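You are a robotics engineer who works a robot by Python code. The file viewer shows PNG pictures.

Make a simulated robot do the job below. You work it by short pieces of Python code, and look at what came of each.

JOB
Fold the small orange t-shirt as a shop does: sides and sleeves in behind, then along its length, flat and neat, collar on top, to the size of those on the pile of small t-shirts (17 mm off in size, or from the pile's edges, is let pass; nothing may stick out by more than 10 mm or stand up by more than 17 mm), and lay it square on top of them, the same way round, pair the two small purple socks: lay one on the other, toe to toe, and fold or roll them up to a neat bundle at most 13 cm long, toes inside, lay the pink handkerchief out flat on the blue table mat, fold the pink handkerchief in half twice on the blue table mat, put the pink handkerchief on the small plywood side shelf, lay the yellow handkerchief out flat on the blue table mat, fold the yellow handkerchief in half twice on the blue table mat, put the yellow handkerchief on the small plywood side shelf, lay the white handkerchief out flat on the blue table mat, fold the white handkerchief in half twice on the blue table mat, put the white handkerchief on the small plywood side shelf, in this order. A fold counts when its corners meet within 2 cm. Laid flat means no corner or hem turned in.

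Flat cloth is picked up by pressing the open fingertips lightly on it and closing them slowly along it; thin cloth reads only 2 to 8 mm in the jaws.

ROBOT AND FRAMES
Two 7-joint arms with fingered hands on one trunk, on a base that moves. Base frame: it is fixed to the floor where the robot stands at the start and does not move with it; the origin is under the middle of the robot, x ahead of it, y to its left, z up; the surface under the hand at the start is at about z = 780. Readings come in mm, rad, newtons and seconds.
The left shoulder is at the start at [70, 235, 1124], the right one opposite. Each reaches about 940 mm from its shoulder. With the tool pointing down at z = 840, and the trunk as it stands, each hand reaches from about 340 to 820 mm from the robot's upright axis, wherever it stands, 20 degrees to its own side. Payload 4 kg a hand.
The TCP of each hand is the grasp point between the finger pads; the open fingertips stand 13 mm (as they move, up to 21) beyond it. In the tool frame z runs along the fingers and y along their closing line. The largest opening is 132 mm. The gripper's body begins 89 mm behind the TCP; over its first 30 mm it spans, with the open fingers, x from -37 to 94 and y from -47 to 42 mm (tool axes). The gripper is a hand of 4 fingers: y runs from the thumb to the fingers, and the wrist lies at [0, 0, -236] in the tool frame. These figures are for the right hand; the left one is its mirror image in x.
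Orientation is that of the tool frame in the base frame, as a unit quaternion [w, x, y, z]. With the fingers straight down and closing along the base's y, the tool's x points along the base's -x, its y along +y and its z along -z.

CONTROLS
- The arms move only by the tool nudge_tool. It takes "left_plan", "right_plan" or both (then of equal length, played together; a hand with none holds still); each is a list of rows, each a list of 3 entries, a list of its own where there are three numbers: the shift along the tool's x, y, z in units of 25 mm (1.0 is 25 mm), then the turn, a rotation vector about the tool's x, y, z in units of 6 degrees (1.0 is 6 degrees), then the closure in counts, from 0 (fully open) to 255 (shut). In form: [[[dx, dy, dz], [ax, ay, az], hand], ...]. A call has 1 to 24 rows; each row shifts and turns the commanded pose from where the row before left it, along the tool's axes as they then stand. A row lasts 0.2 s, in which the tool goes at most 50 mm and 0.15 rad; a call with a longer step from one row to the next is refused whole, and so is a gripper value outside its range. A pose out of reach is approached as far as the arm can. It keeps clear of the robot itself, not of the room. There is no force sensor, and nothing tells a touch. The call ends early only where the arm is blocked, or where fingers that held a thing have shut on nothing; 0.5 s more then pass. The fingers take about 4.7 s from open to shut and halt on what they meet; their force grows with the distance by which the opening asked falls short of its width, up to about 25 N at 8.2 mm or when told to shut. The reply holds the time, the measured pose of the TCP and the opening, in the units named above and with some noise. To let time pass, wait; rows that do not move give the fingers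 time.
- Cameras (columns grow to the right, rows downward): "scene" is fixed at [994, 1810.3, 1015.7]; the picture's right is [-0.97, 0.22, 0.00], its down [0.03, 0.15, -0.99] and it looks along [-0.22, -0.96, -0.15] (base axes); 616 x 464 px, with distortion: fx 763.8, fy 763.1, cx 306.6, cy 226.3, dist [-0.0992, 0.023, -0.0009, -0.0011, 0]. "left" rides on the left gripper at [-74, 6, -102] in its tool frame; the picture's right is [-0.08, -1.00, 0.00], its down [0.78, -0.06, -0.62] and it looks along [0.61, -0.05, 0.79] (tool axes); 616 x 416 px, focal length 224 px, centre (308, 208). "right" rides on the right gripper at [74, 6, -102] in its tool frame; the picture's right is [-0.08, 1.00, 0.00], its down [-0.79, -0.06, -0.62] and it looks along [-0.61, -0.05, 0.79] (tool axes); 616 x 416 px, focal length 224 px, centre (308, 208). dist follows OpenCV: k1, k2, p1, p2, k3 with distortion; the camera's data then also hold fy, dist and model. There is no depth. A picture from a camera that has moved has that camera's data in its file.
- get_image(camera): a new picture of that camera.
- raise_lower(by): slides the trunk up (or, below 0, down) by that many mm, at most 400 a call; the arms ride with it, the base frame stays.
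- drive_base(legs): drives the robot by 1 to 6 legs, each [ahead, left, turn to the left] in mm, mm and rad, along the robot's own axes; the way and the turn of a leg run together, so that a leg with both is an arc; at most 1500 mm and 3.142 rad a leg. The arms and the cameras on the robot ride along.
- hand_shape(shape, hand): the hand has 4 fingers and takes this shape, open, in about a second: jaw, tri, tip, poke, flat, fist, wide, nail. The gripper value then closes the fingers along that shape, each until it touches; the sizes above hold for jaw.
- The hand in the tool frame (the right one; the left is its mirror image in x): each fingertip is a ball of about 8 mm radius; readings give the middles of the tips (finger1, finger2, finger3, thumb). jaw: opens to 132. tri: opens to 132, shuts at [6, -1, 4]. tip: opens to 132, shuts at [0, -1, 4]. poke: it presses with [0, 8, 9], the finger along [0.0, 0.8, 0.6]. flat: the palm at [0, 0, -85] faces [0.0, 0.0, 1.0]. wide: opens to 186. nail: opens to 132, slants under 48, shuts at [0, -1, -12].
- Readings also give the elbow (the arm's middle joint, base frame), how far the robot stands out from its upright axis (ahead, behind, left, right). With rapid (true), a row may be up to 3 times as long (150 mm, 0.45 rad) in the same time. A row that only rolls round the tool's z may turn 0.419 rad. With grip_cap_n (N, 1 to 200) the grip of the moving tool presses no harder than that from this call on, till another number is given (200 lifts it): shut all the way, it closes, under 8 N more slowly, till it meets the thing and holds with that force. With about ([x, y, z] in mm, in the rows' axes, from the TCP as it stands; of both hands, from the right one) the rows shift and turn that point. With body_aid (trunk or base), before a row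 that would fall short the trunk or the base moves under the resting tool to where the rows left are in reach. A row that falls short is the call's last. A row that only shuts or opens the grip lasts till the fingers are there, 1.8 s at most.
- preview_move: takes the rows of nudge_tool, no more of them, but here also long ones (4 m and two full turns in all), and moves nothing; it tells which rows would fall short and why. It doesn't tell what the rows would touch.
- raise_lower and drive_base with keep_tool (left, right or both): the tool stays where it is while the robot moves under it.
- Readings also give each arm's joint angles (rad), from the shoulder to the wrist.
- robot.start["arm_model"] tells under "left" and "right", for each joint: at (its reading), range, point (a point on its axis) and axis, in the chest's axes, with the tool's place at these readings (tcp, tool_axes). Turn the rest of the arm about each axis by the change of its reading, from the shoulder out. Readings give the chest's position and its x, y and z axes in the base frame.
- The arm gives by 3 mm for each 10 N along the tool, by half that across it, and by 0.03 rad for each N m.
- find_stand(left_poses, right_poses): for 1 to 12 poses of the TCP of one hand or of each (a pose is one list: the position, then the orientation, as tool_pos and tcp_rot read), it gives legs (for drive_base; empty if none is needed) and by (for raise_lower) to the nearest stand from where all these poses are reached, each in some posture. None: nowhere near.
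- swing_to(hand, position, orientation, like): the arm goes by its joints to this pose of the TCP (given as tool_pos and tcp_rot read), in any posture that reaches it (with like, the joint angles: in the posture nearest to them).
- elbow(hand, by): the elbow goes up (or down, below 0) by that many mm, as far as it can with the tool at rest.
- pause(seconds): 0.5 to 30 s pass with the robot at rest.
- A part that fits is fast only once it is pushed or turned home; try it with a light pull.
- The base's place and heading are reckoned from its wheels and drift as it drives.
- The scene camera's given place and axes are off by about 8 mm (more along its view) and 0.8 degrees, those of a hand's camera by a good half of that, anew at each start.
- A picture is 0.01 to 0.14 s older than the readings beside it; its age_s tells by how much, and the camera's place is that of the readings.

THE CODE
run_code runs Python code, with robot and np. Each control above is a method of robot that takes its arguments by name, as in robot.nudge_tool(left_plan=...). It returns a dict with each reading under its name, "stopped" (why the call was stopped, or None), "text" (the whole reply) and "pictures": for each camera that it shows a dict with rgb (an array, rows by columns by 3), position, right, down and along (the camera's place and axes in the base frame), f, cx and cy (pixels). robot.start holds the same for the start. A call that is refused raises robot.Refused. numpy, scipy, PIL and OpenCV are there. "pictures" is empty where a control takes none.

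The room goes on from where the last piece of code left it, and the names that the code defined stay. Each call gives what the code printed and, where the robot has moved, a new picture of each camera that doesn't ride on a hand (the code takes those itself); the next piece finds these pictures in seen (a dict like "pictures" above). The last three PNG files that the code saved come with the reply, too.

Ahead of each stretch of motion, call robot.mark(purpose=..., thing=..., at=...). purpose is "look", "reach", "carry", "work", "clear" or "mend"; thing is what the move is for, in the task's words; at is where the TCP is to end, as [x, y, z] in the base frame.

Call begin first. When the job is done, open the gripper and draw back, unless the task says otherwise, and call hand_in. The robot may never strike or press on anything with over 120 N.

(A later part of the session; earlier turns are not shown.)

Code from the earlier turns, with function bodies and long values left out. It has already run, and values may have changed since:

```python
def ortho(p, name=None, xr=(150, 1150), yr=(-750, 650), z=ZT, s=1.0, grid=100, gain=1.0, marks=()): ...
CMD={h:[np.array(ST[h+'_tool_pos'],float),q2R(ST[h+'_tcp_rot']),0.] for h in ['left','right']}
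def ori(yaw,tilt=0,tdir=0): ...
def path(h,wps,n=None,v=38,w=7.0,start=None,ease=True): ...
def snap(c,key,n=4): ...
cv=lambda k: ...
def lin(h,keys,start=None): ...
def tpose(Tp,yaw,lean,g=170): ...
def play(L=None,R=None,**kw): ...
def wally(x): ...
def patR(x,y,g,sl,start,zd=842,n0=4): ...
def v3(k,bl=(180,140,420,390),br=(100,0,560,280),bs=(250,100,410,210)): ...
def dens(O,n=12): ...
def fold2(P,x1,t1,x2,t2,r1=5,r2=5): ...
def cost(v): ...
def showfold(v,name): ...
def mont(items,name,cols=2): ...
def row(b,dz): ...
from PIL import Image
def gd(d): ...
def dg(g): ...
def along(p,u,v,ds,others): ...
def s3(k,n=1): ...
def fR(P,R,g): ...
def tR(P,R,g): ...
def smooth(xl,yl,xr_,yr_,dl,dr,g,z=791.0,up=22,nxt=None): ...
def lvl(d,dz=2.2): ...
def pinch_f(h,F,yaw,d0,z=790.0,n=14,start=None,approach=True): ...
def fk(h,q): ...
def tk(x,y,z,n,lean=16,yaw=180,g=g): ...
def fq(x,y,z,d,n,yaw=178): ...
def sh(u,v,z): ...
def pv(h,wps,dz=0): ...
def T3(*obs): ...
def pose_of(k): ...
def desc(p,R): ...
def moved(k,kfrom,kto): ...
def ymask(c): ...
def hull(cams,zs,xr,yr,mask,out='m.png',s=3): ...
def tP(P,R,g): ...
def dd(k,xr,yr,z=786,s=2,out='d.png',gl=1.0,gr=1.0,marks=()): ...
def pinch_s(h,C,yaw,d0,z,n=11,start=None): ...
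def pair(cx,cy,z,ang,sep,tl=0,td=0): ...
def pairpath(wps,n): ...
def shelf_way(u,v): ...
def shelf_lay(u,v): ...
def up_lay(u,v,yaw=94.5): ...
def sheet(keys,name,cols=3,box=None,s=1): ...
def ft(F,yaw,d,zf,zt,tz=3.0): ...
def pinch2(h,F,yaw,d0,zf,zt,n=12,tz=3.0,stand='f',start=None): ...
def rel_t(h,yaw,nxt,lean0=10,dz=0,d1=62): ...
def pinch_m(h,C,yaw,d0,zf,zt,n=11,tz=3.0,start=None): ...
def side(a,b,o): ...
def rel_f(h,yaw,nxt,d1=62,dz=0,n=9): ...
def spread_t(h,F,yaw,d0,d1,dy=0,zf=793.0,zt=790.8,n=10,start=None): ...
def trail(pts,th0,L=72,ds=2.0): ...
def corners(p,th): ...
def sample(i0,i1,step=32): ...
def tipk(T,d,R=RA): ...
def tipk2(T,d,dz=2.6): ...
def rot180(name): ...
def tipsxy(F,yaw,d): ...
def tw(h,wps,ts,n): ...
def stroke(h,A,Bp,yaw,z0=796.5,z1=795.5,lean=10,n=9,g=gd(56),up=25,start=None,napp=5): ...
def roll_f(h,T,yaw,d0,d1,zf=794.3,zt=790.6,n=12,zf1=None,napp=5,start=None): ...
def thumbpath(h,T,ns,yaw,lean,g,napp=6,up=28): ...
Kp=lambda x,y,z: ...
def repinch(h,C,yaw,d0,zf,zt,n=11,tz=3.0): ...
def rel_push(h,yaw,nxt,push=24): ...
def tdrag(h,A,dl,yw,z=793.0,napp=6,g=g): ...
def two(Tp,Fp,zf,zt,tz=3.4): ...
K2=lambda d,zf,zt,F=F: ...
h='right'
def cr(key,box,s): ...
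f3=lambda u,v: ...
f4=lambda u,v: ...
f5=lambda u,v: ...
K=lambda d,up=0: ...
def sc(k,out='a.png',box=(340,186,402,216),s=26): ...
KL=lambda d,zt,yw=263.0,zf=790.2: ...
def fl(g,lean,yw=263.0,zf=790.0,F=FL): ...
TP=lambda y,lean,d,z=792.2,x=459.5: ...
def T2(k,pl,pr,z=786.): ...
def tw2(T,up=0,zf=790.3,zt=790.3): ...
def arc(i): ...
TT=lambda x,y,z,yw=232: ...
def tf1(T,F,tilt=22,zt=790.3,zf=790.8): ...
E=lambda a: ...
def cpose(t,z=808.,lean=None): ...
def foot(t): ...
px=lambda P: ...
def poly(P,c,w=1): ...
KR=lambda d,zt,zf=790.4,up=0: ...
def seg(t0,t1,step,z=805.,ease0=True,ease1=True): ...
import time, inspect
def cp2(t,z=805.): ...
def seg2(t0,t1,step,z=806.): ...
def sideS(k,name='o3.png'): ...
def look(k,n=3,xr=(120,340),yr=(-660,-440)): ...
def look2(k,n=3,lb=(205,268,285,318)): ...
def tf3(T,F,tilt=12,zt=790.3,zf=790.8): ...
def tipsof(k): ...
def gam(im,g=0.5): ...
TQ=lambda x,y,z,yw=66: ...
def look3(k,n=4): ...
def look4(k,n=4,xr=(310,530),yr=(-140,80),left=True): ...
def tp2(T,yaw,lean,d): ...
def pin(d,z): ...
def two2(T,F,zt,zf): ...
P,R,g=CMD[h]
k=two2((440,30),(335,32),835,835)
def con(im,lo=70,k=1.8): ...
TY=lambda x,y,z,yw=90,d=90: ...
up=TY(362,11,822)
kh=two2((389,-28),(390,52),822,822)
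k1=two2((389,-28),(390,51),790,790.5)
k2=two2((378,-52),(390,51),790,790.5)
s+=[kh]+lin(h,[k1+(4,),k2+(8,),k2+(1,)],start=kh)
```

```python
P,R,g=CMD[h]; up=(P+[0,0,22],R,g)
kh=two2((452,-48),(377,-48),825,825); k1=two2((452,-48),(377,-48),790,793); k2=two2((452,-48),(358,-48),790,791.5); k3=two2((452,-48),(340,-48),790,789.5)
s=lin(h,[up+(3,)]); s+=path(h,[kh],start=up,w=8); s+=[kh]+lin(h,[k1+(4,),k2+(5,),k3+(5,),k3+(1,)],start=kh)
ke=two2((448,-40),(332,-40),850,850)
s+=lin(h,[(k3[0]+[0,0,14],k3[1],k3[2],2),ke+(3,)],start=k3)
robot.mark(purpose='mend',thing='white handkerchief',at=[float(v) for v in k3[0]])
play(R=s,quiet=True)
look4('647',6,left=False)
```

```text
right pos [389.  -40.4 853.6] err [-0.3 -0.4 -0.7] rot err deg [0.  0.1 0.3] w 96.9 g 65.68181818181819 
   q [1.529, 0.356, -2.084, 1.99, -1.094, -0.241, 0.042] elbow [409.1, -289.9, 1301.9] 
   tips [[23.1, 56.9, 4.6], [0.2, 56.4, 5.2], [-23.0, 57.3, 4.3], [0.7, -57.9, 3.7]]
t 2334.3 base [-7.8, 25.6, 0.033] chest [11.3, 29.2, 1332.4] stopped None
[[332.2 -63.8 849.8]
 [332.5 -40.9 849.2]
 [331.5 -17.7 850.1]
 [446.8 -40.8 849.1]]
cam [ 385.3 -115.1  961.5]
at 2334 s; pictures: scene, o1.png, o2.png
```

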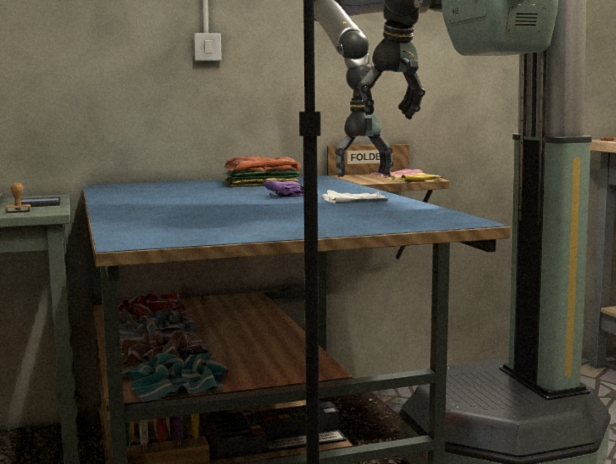

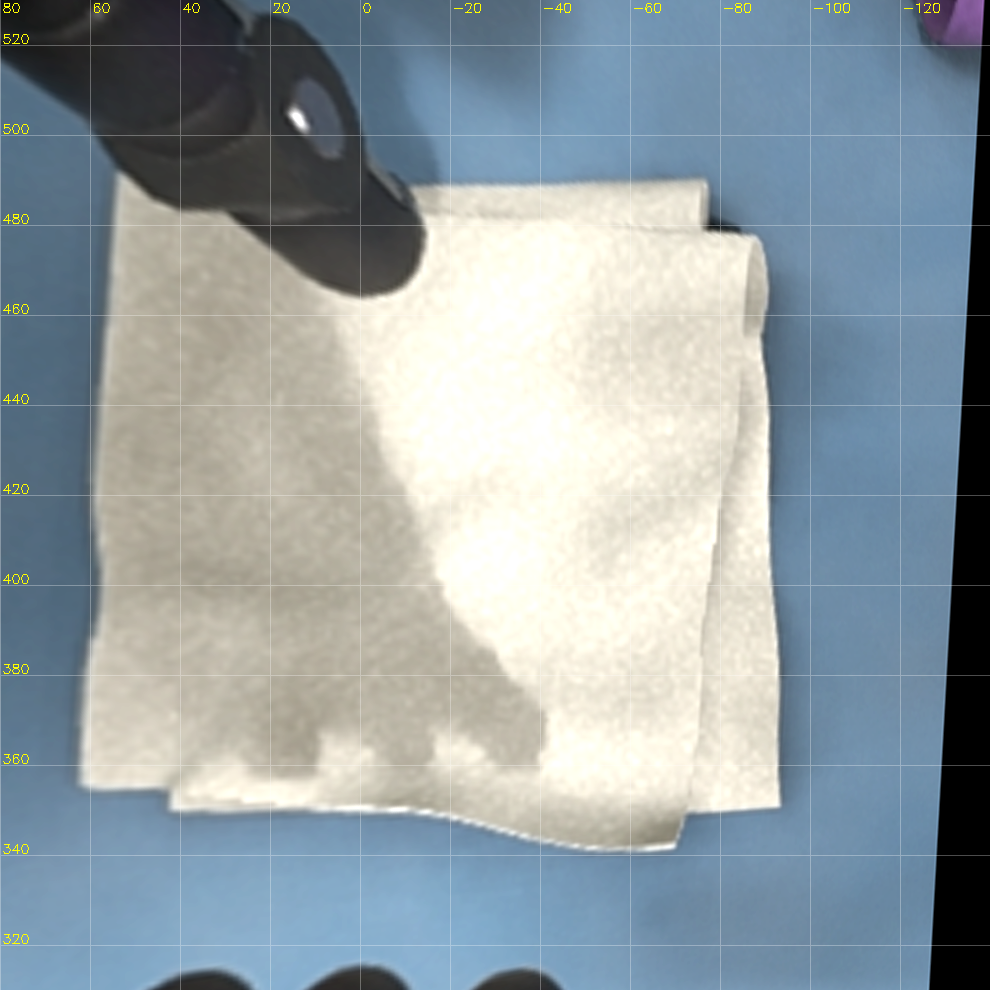

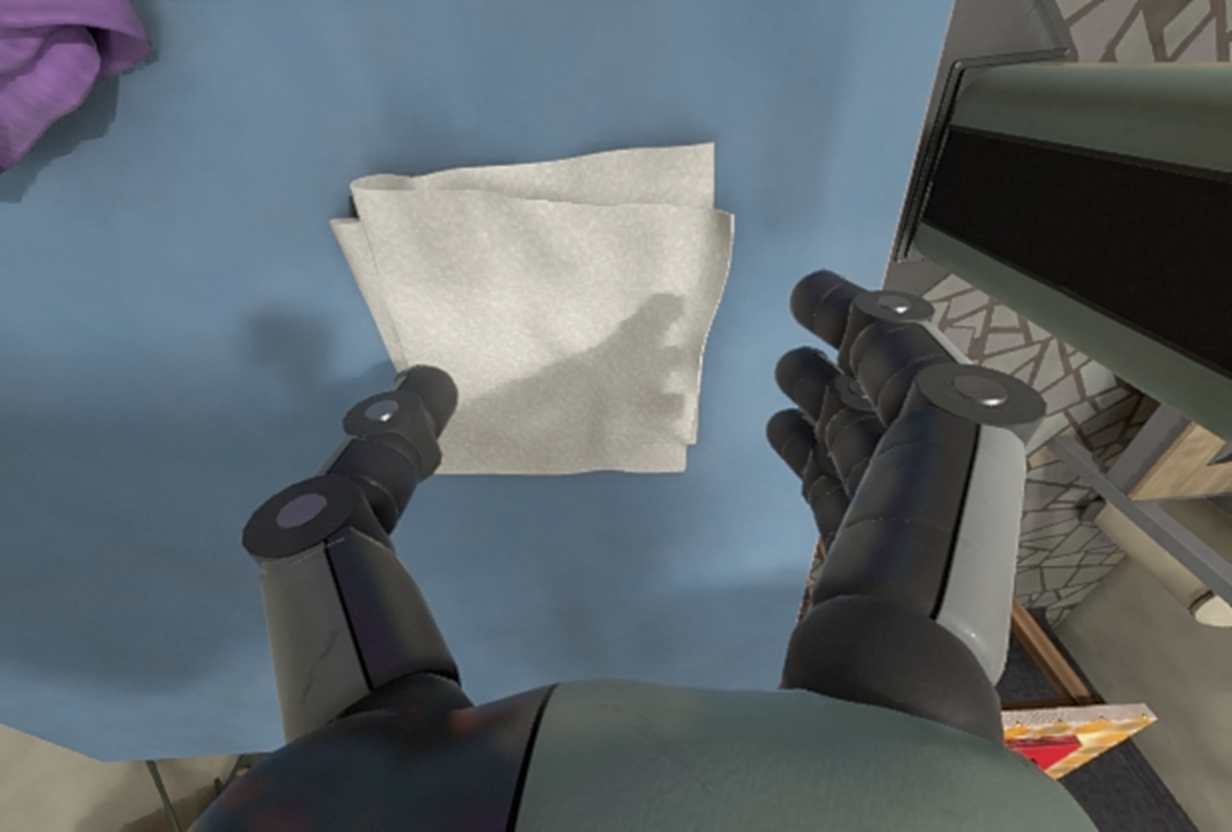

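```python
kh=tf1((344,-57),(378,-90),13,zt=820,zf=820); k1=tf1((344.5,-57),(378,-90),13,zt=788,zf=788.5); k2=tf1((348,-57),(382,-77),13,zt=788,zf=788.5)
print(tipsof(k1).tolist(),tipsof(k2).tolist())
s=path(h,[(np.array([365,-62,850.]),ori(235,5,0),gd(60)),kh],w=8); s+=[kh]*2+lin(h,[k1+(4,),k2+(7,),k2+(1,)],start=kh)
robot.mark(purpose='mend',thing='white handkerchief',at=[float(v) for v in k2[0]])
play(R=s,quiet=True)
look4('648',4,left=False)
```

```text
[[378.0, -90.0, 788.0], [356.0, -96.0, 793.0], [334.0, -102.0, 797.0], [344.0, -57.0, 788.0]] [[382.0, -77.0, 788.0], [361.0, -86.0, 792.0], [340.0, -95.0, 796.0], [348.0, -57.0, 788.0]]
right pos [354.4 -72.5 797. ] err [-0.8 -1.3  2.7] rot err deg [-0.2  0.  -0. ] w 13.6 g 227.91561949985456 
   q [1.445, 0.173, -2.217, 1.843, -1.168, -0.202, -1.854] elbow [413.9, -229.3, 1269.0] 
   tips [[23.1, 16.5, 3.4], [-0.4, 12.8, 4.3], [-22.9, 12.6, 4.1], [0.0, -11.1, 1.6]]
t 2341.4 base [-7.7, 25.6, 0.033] chest [9.8, 28.7, 1331.7] stopped None
[[381.9 -79.  792.9]
 [359.  -85.1 795.1]
 [338.5 -93.6 798.8]
 [349.7 -62.9 793.5]]
cam [431.2 -23.3 890.8]
at 2341 s; pictures: scene, o1.png, o2.png
```

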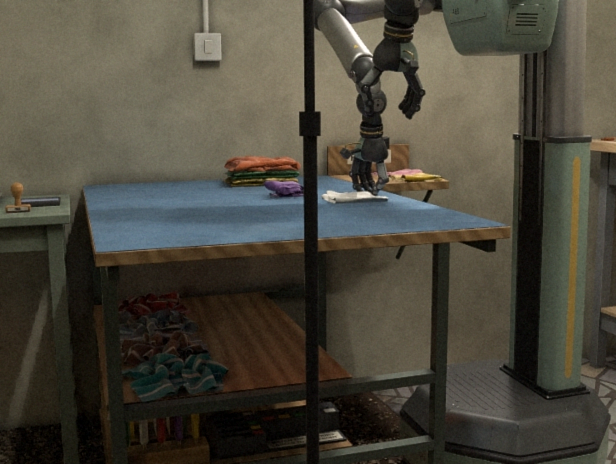

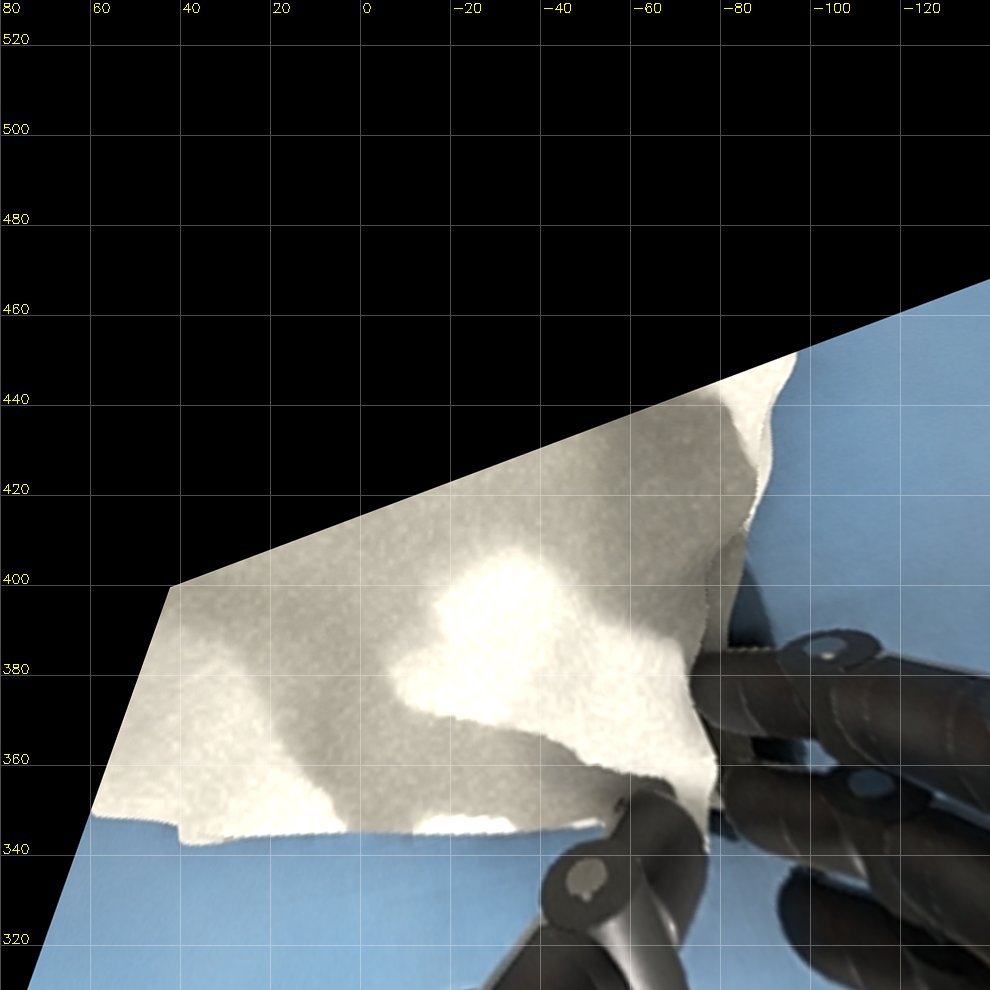

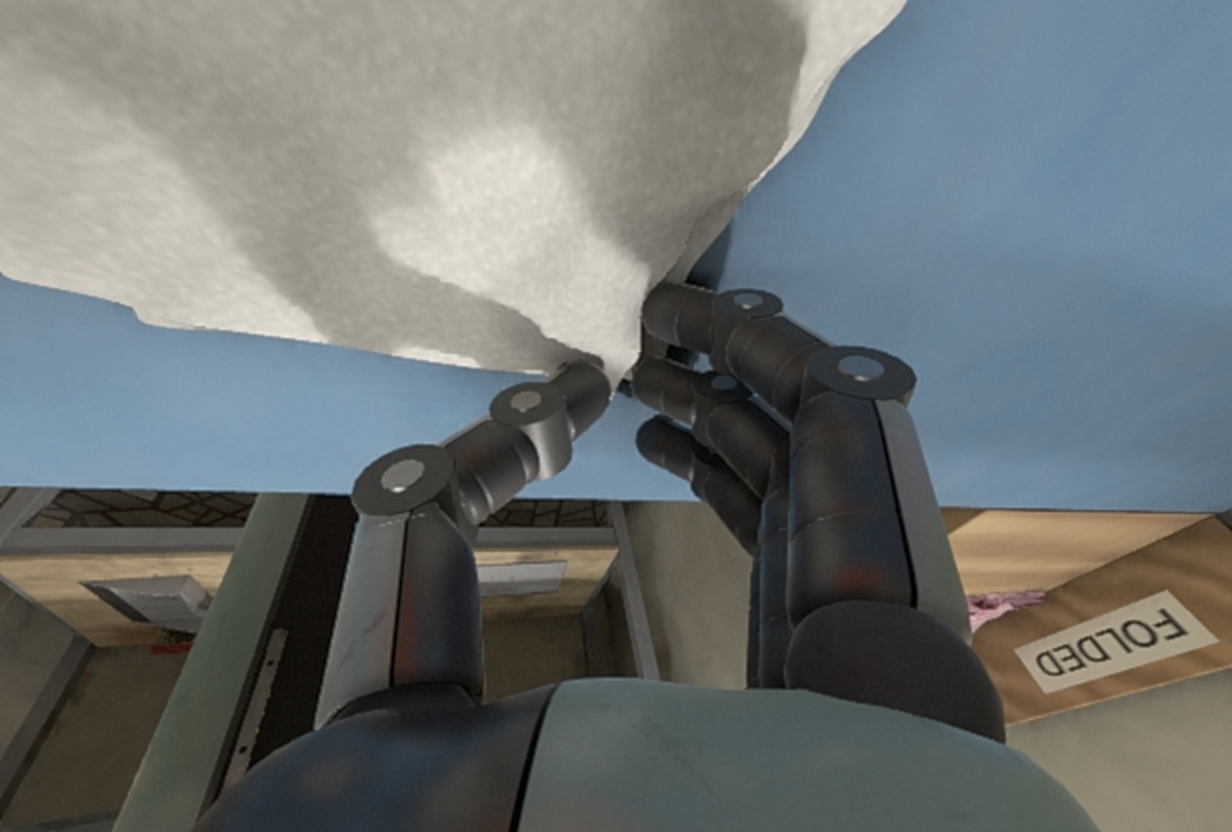

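```python
P,R,g=CMD[h]; up=(P+[0,0,24],R,g)
kh=TY(361,24,822,280,80); k1=TY(361,24,790,280,80); k2=TY(365,42,790,280,80); k3=TY(365,42,815,280,80)
s=lin(h,[up+(3,)]); s+=path(h,[kh],start=up,w=8); s+=[kh]*2+lin(h,[k1+(4,),k2+(7,),k3+(3,)],start=kh)
ke=(np.array([372,-20,862.]),ori(272,0,0),gd(100)); s+=path(h,[ke],start=k3)
robot.mark(purpose='mend',thing='white handkerchief',at=[float(v) for v in k2[0]])
play(R=s,quiet=True)
look4('649',6,left=False)
```

```text
right pos [372.8 -19.5 862.1] err [0.8 0.5 0.1] rot err deg [ 0.2 -0.1  0.2] w 80.8 g 96.5909090909091 
   q [1.51, 0.309, -2.037, 2.025, -1.15, -0.274, -1.473] elbow [412.1, -273.0, 1296.0] 
   tips [[22.9, 48.3, 5.5], [-0.1, 48.6, 4.9], [-23.0, 49.6, 4.9], [-0.1, -49.6, 4.1]]
t 2348.0 base [-7.8, 25.6, 0.033] chest [11.1, 29.2, 1331.6] stopped None
[[397.5 -66.9 856.5]
 [374.6 -68.  857. ]
 [351.7 -69.9 857. ]
 [370.8  30.1 858.2]]
cam [446.8 -21.3 970. ]
at 2348 s; pictures: scene, o1.png, o2.png
```

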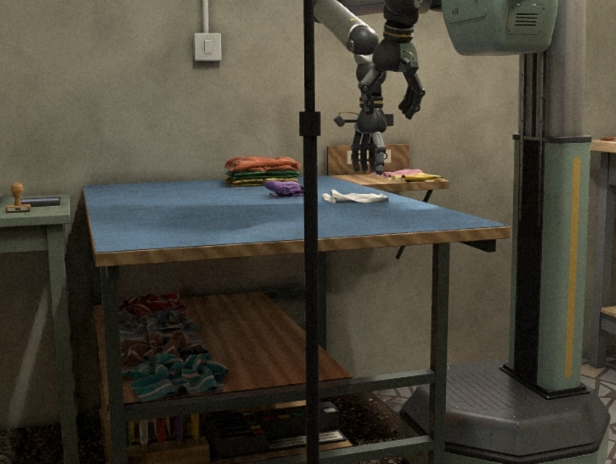

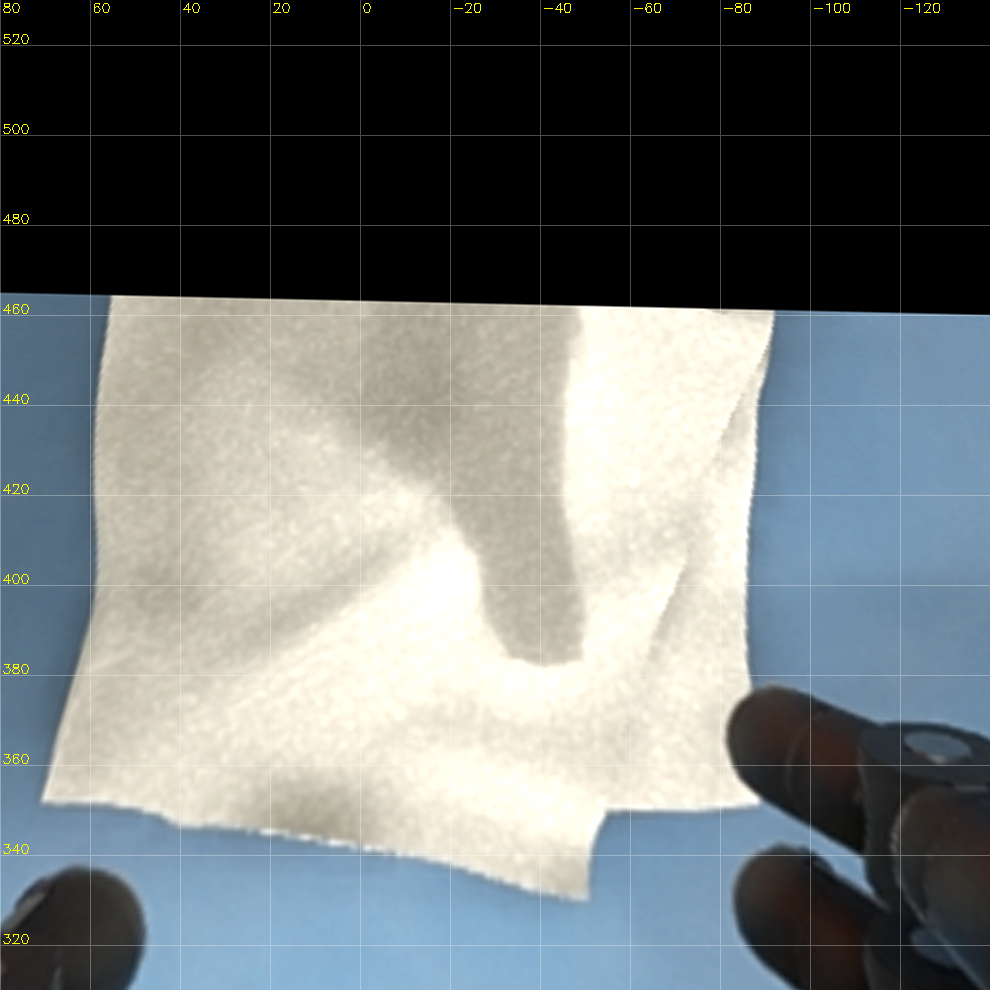

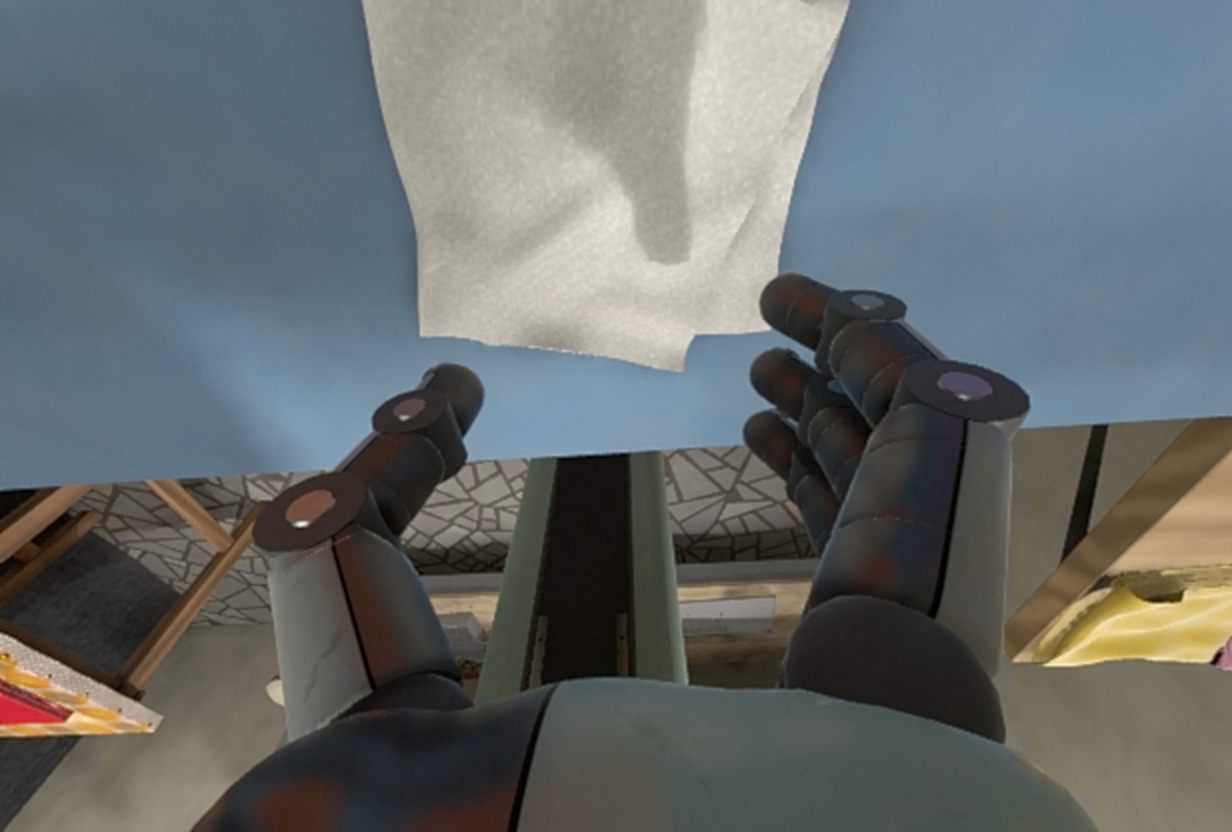

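```python
kh=TY(363,-82,822,262,80); k1=TY(363,-82,789,262,80); k2=TY(365,-62,789.3,262,80)
s=path(h,[kh],w=8); s+=[kh]*1+lin(h,[k1+(4,),k2+(8,),k2+(1,)],start=kh)
robot.mark(purpose='mend',thing='white handkerchief',at=[float(v) for v in k2[0]])
play(R=s,quiet=True)
look4('650',4)
```

```text
right pos [ 359.9 -102.1  805.4] err [ 0.3 -1.5  3.9] rot err deg [0.6 0.2 0.1] w 63.0 g 135.22727272727272 
   q [1.424, 0.314, -2.159, 1.932, -1.216, -0.314, -1.342] elbow [406.1, -277.1, 1262.9] 
   tips [[23.5, 39.0, 4.7], [0.2, 38.8, 6.2], [-23.5, 37.0, 5.6], [0.4, -41.1, 3.0]]
t 2352.2 base [-7.8, 25.6, 0.033] chest [9.9, 28.5, 1331.3] stopped None
[[ 377.8 -144.1  808.4]
 [ 354.7 -141.   807. ]
 [ 331.5 -135.9  807.3]
 [ 365.7  -62.8  794.3]]
cam [435.9 -95.5 911.5]
at 2352 s; pictures: scene, o1.png, o2.png, o3.png
```

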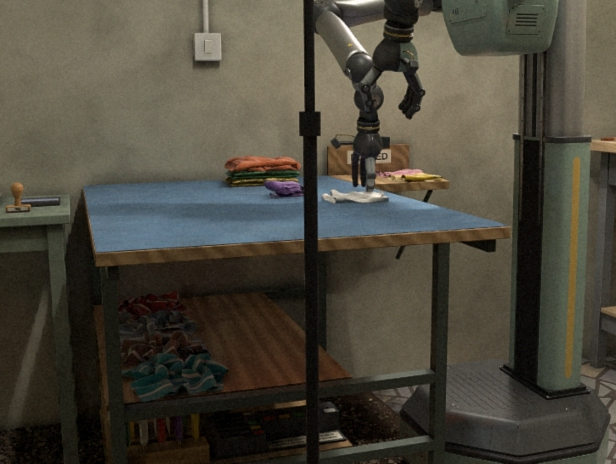

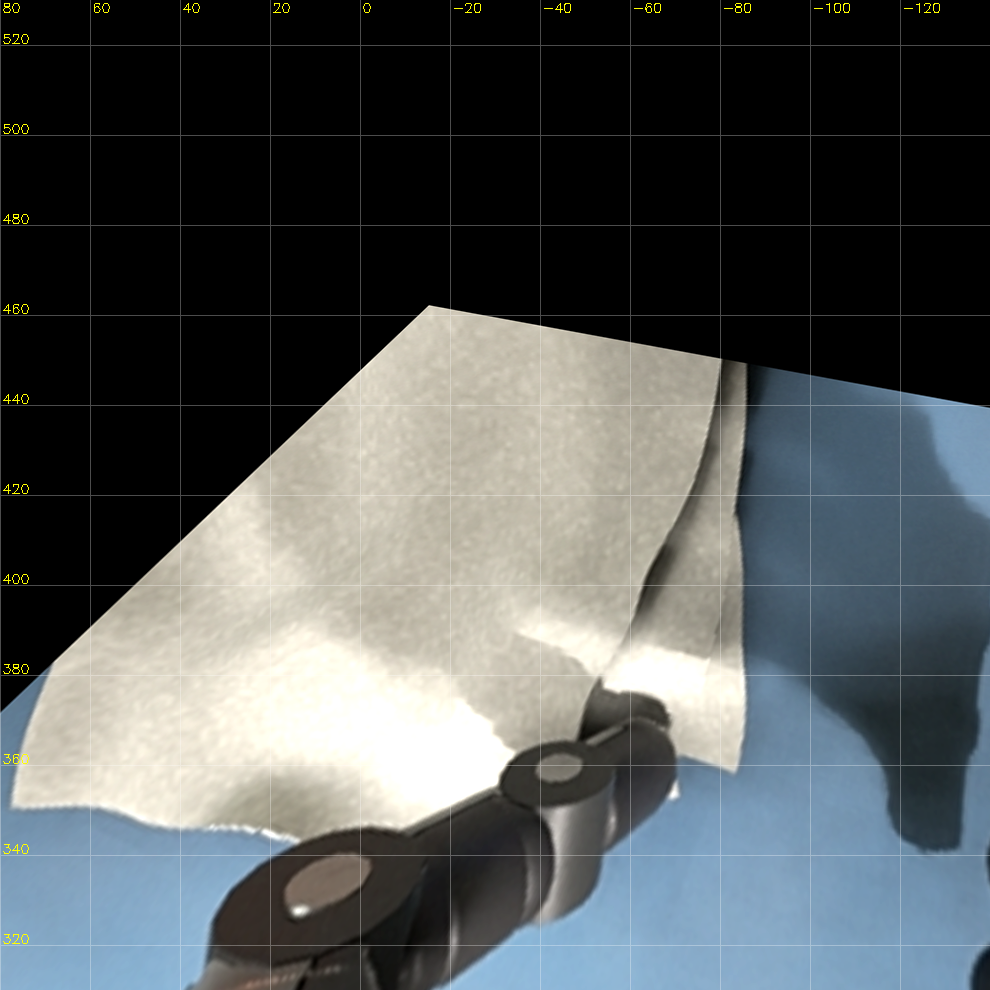

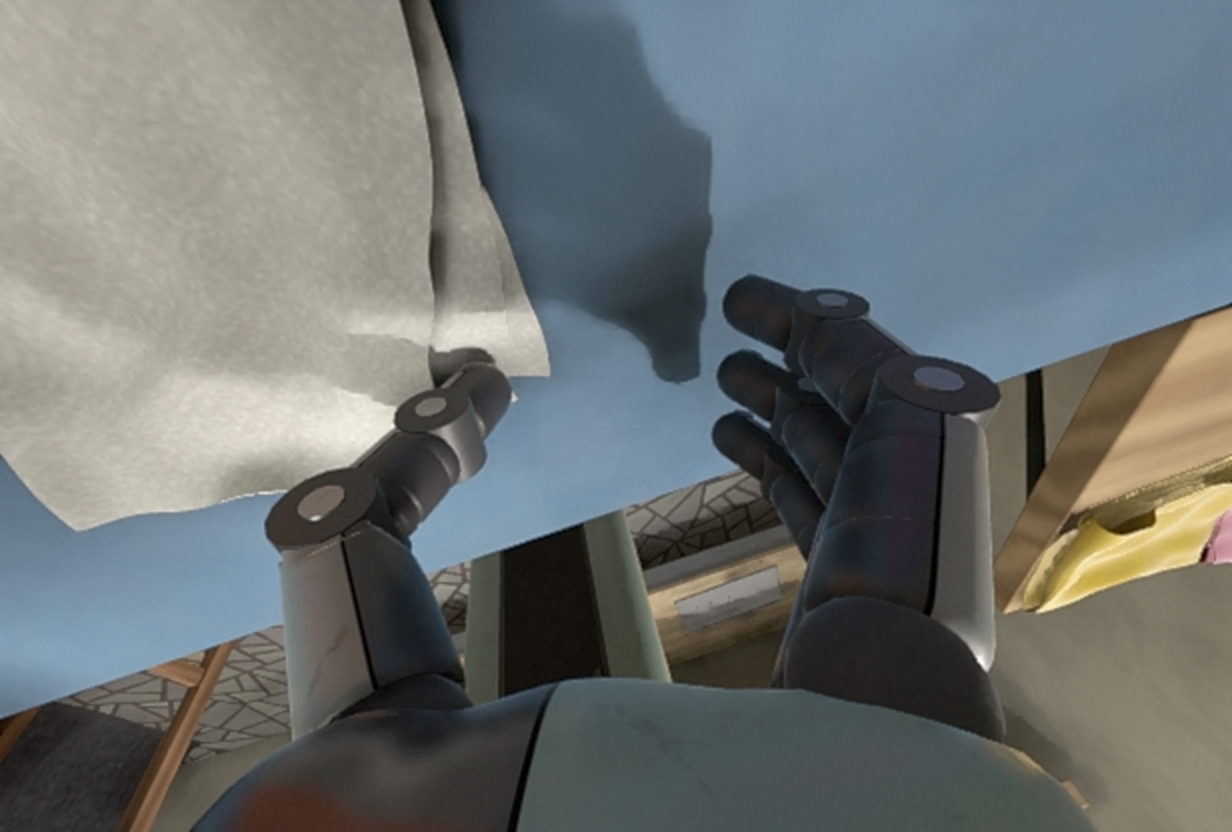

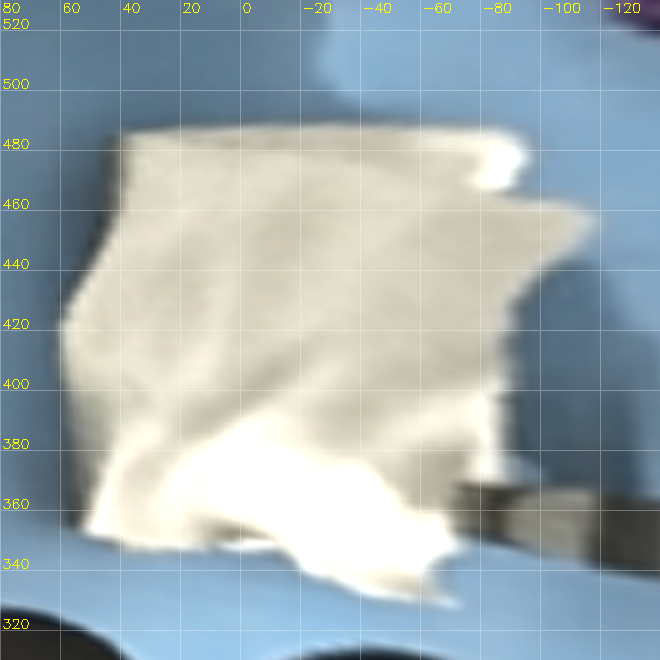

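```python
u1=TY(365,-62,806,262,80); a0=TY(366,-81,804,262,80); a1=TY(366,-80,788.5,262,80); a2=TY(365,-72,788.8,262,80); a3=TY(365,-72,818,262,80)
kh=two2((440,-48),(368,-18),824,824); k1=two2((440,-48),(368,-18),791.5,791.5); k2=two2((461,-56),(388,-39),791.5,791.5)
s=lin(h,[u1+(2,),a0+(2,),a1+(3,),a2+(4,),a3+(3,)]); s+=path(h,[kh],start=a3,w=8); s+=[kh]+lin(h,[k1+(4,),k2+(9,),(k2[0]+[0,0,20],k2[1],k2[2],3)],start=kh)
ke=(np.array([412,-25,868.]),ori(180,0,0),gd(125)); s+=path(h,[ke],start=s[-1])
robot.mark(purpose='mend',thing='white handkerchief',at=[float(v) for v in k2[0]])
play(R=s,quiet=True)
look4('651',6)
```

```text
right pos [412.6 -24.7 867.7] err [ 0.6  0.3 -0.3] rot err deg [-0.1  0.2  0. ] w 107.4 g 48.29545454545456 
   q [1.438, 0.37, -1.897, 1.915, -1.257, -0.251, -0.009] elbow [404.9, -292.0, 1276.1] 
   tips [[22.0, 60.7, 5.3], [0.1, 61.3, 5.1], [-23.3, 62.0, 5.7], [0.5, -64.2, 3.9]]
t 2364.2 base [-7.8, 25.6, 0.033] chest [11.5, 29.1, 1331.7] stopped None
[[351.9 -46.7 862.7]
 [351.3 -24.8 862.9]
 [350.6  -1.4 862.2]
 [476.8 -25.2 863.5]]
cam [407.5 -99.1 975.8]
at 2364 s; pictures: scene, o1.png, o2.png, o3.png
```

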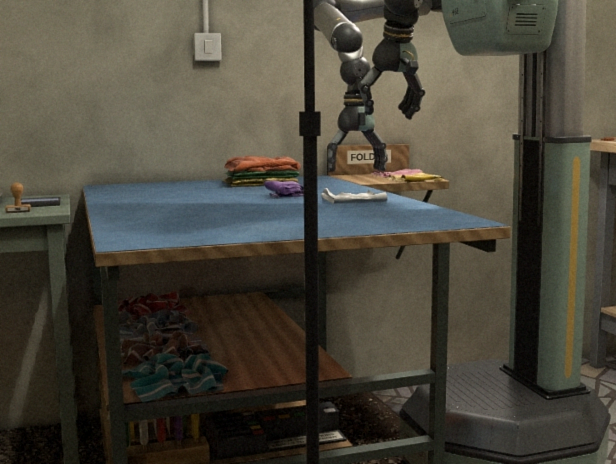

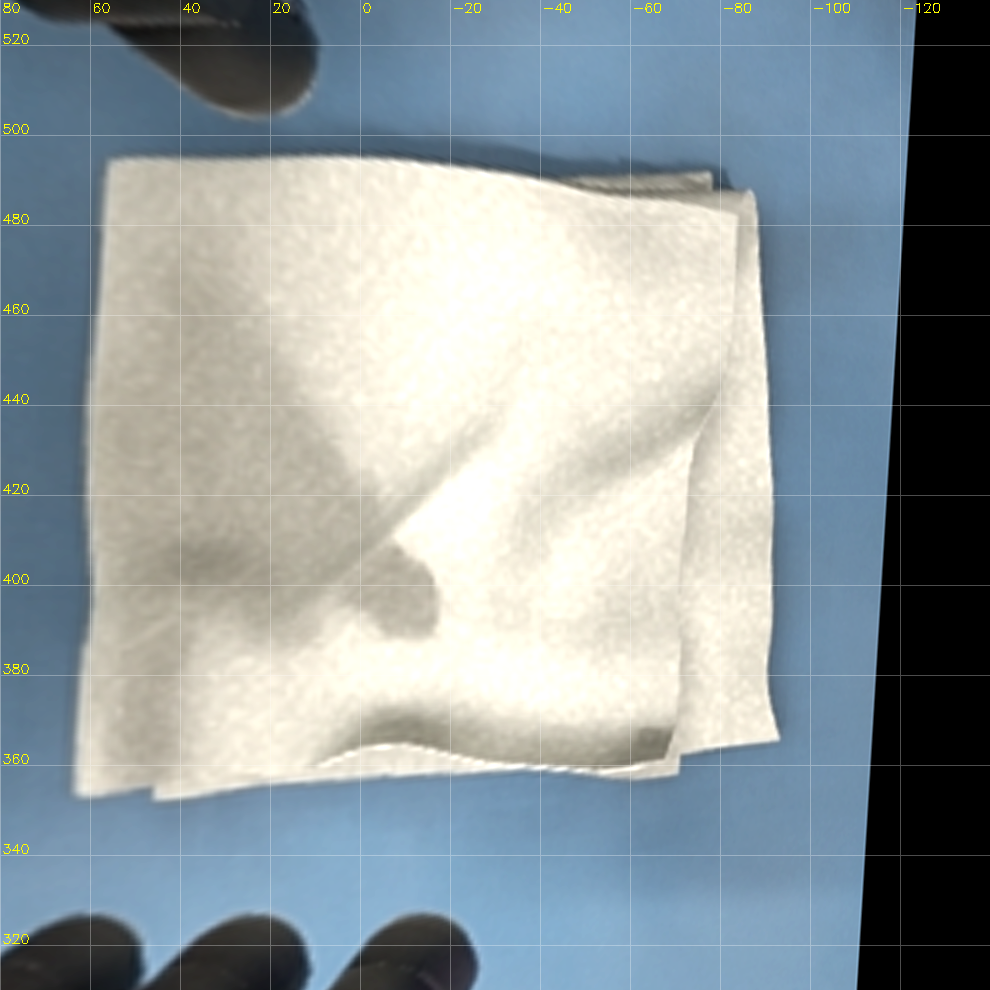

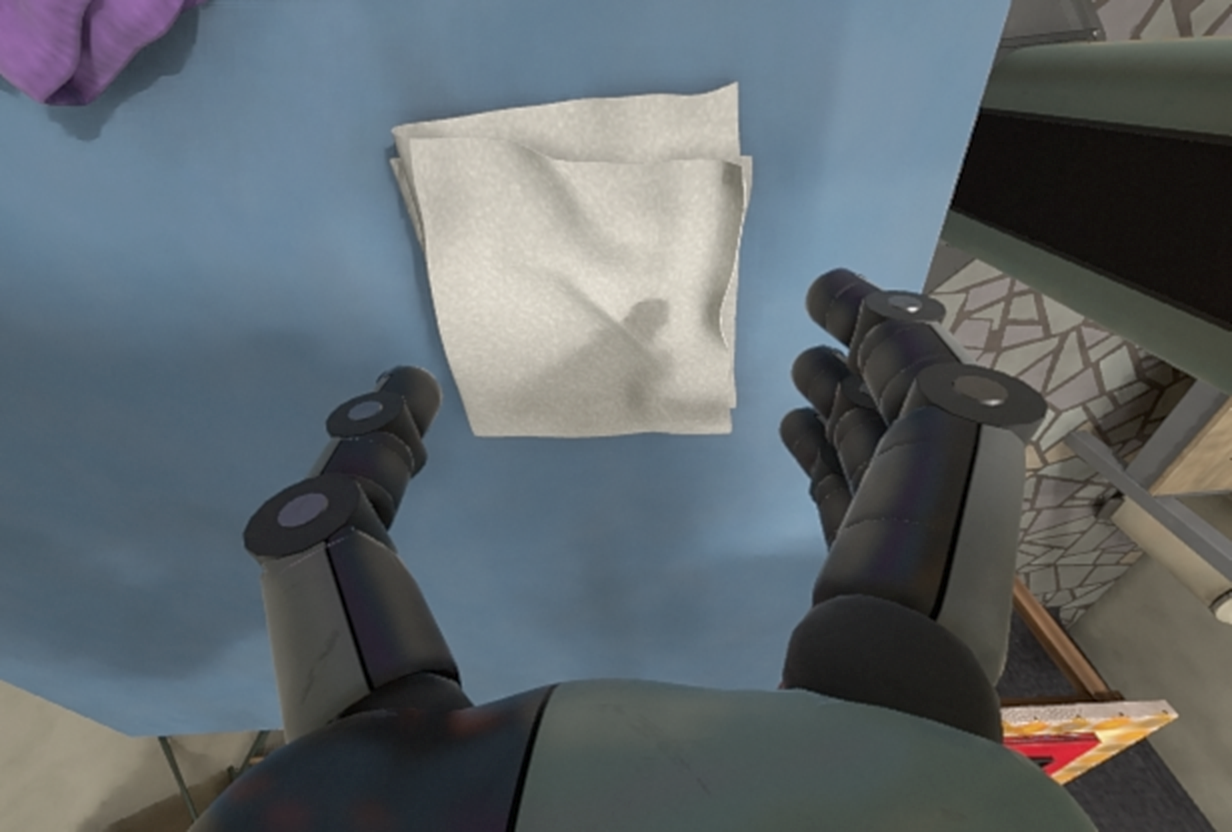

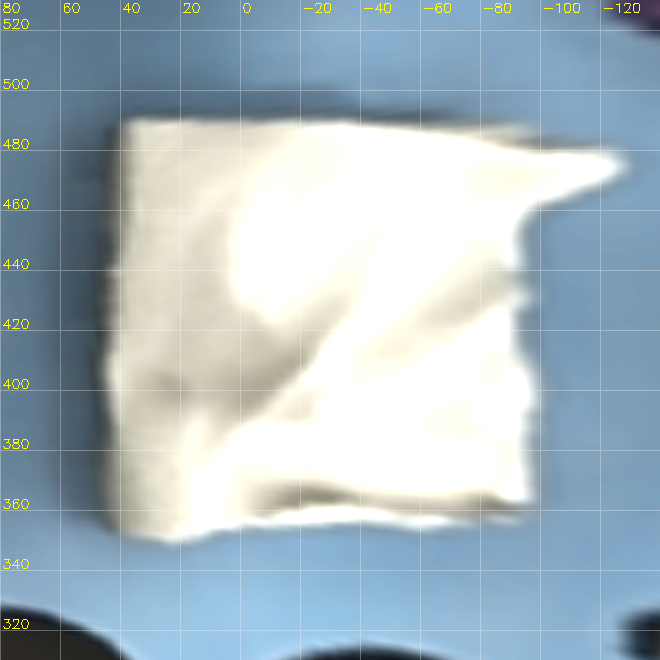

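```python
print(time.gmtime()[3:5])
kh=two2((446,-38),(375,-22),822,822); k1=two2((446,-38),(375,-22),791.3,791.3); k2=two2((444,-48),(363,-38),791.3,791); k3=(k2[0]+[0,0,26],k2[1],k2[2])
s=path(h,[kh]); s+=[kh]+lin(h,[k1+(4,),k2+(8,),k3+(3,)],start=kh)
p0=TY(474,-80,828,172,82); p1=TY(481,-80,792,172,82); p2=TY(481,-80,820,172,82)
s+=lin(h,[p0+(3,),p1+(5,),p1+(1,),p2+(3,)],start=k3)
ke=(np.array([416,-30,868.]),ori(185,0,0),gd(120)); s+=path(h,[ke],start=s[-1])
robot.mark(purpose='mend',thing='white handkerchief',at=[float(v) for v in k2[0]])
play(R=s,quiet=True)
look4('652',6)
```

```text
(13, 23)
right pos [416.2 -29.5 867.6] err [ 0.2  0.5 -0.4] rot err deg [-0.1  0.1  0.3] w 100.4 g 57.95454545454546 
   q [1.463, 0.375, -1.927, 1.916, -1.23, -0.237, -0.11] elbow [405.0, -295.1, 1283.1] 
   tips [[23.0, 58.3, 5.6], [-0.2, 57.7, 6.0], [-23.3, 58.9, 5.0], [0.6, -59.8, 4.0]]
t 2372.4 base [-7.8, 25.6, 0.033] chest [11.4, 29.4, 1331.6] stopped None
[[360.3 -57.8 862.1]
 [358.7 -34.6 861.7]
 [355.4 -11.7 862.7]
 [475.8 -24.6 863.5]]
cam [ 417.9 -104.   975.7]
at 2372 s; pictures: scene, o1.png, o2.png, o3.png
```

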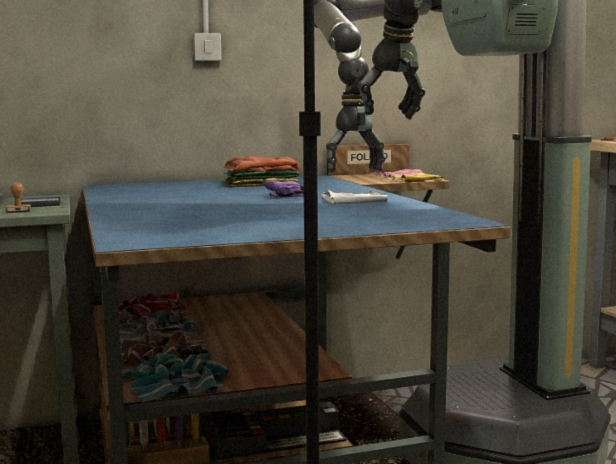

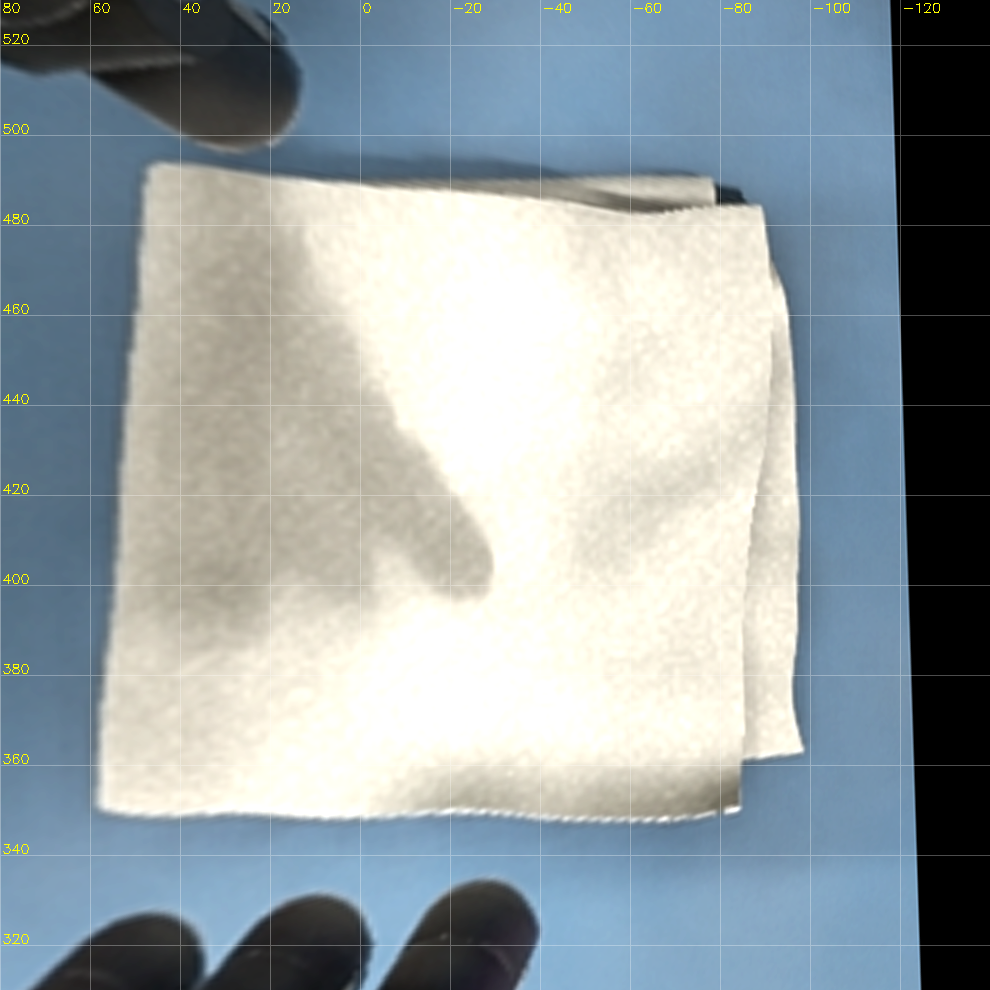

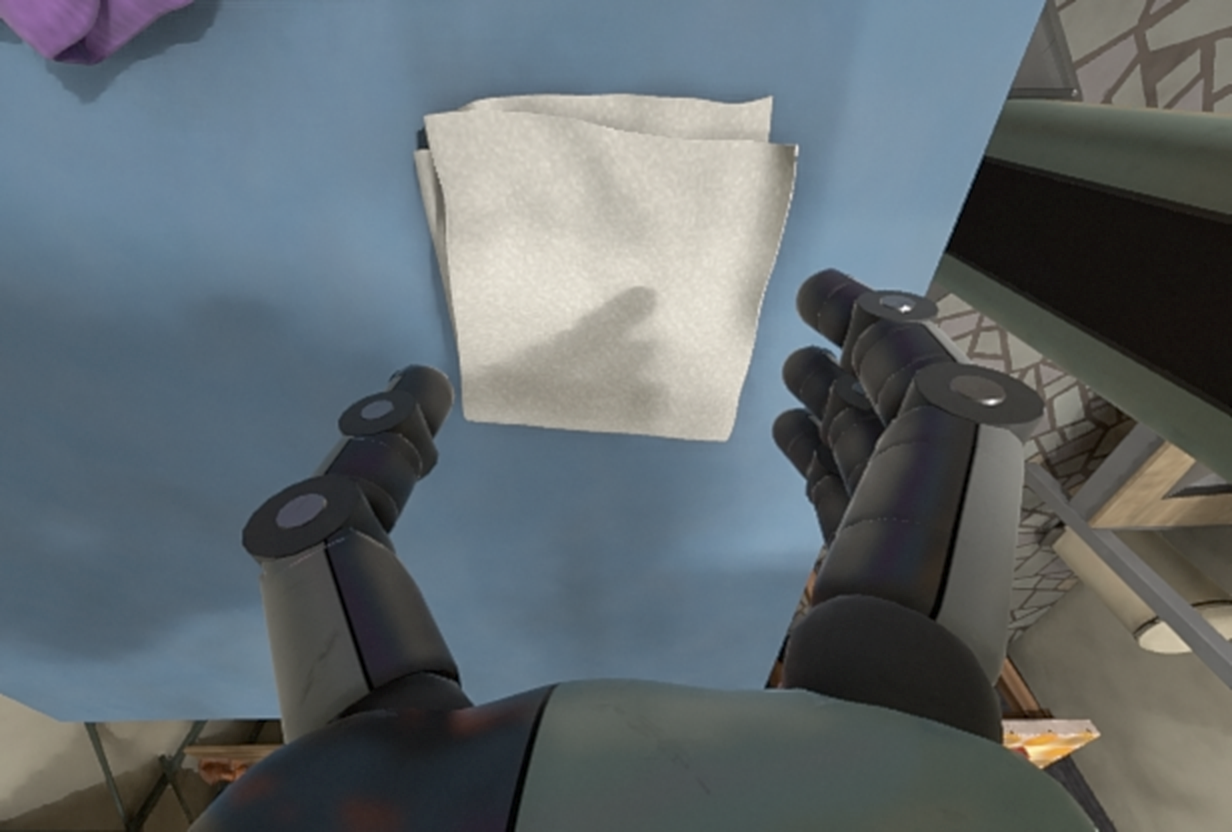

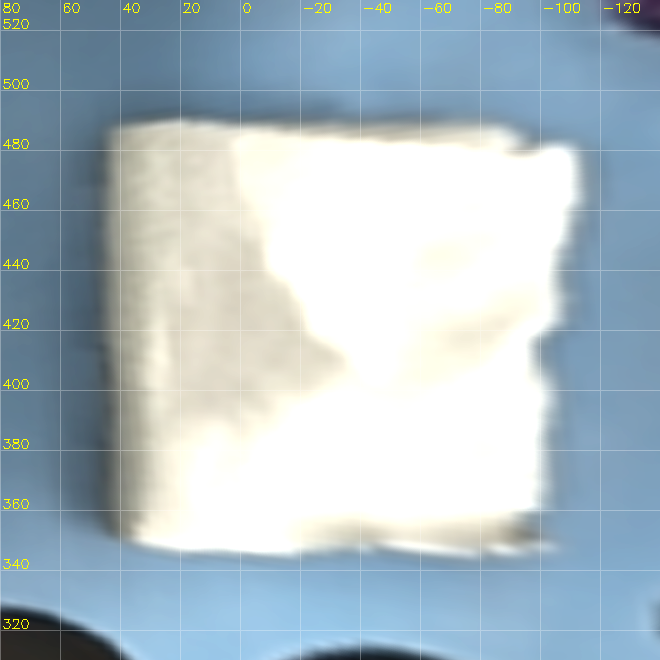

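```python
import time
look4('700',4)
```

```text
right pos [416.2 -29.5 867.6] err [ 0.2  0.5 -0.4] rot err deg [-0.1  0.1  0.3] w 100.4 g 57.95454545454546 
   q [1.463, 0.375, -1.927, 1.916, -1.23, -0.237, -0.11] elbow [405.0, -295.1, 1283.1] 
   tips [[23.0, 58.3, 5.6], [-0.2, 57.7, 6.0], [-23.3, 58.9, 5.0], [0.6, -59.8, 4.0]]
t 2372.4 base [-7.8, 25.6, 0.033] chest [11.4, 29.4, 1331.6] stopped None
[[360.3 -57.8 862.1]
 [358.7 -34.6 861.7]
 [355.4 -11.7 862.7]
 [475.8 -24.6 863.5]]
cam [ 417.9 -104.   975.7]
at 2372 s; pictures: o1.png, o2.png, o3.png
```

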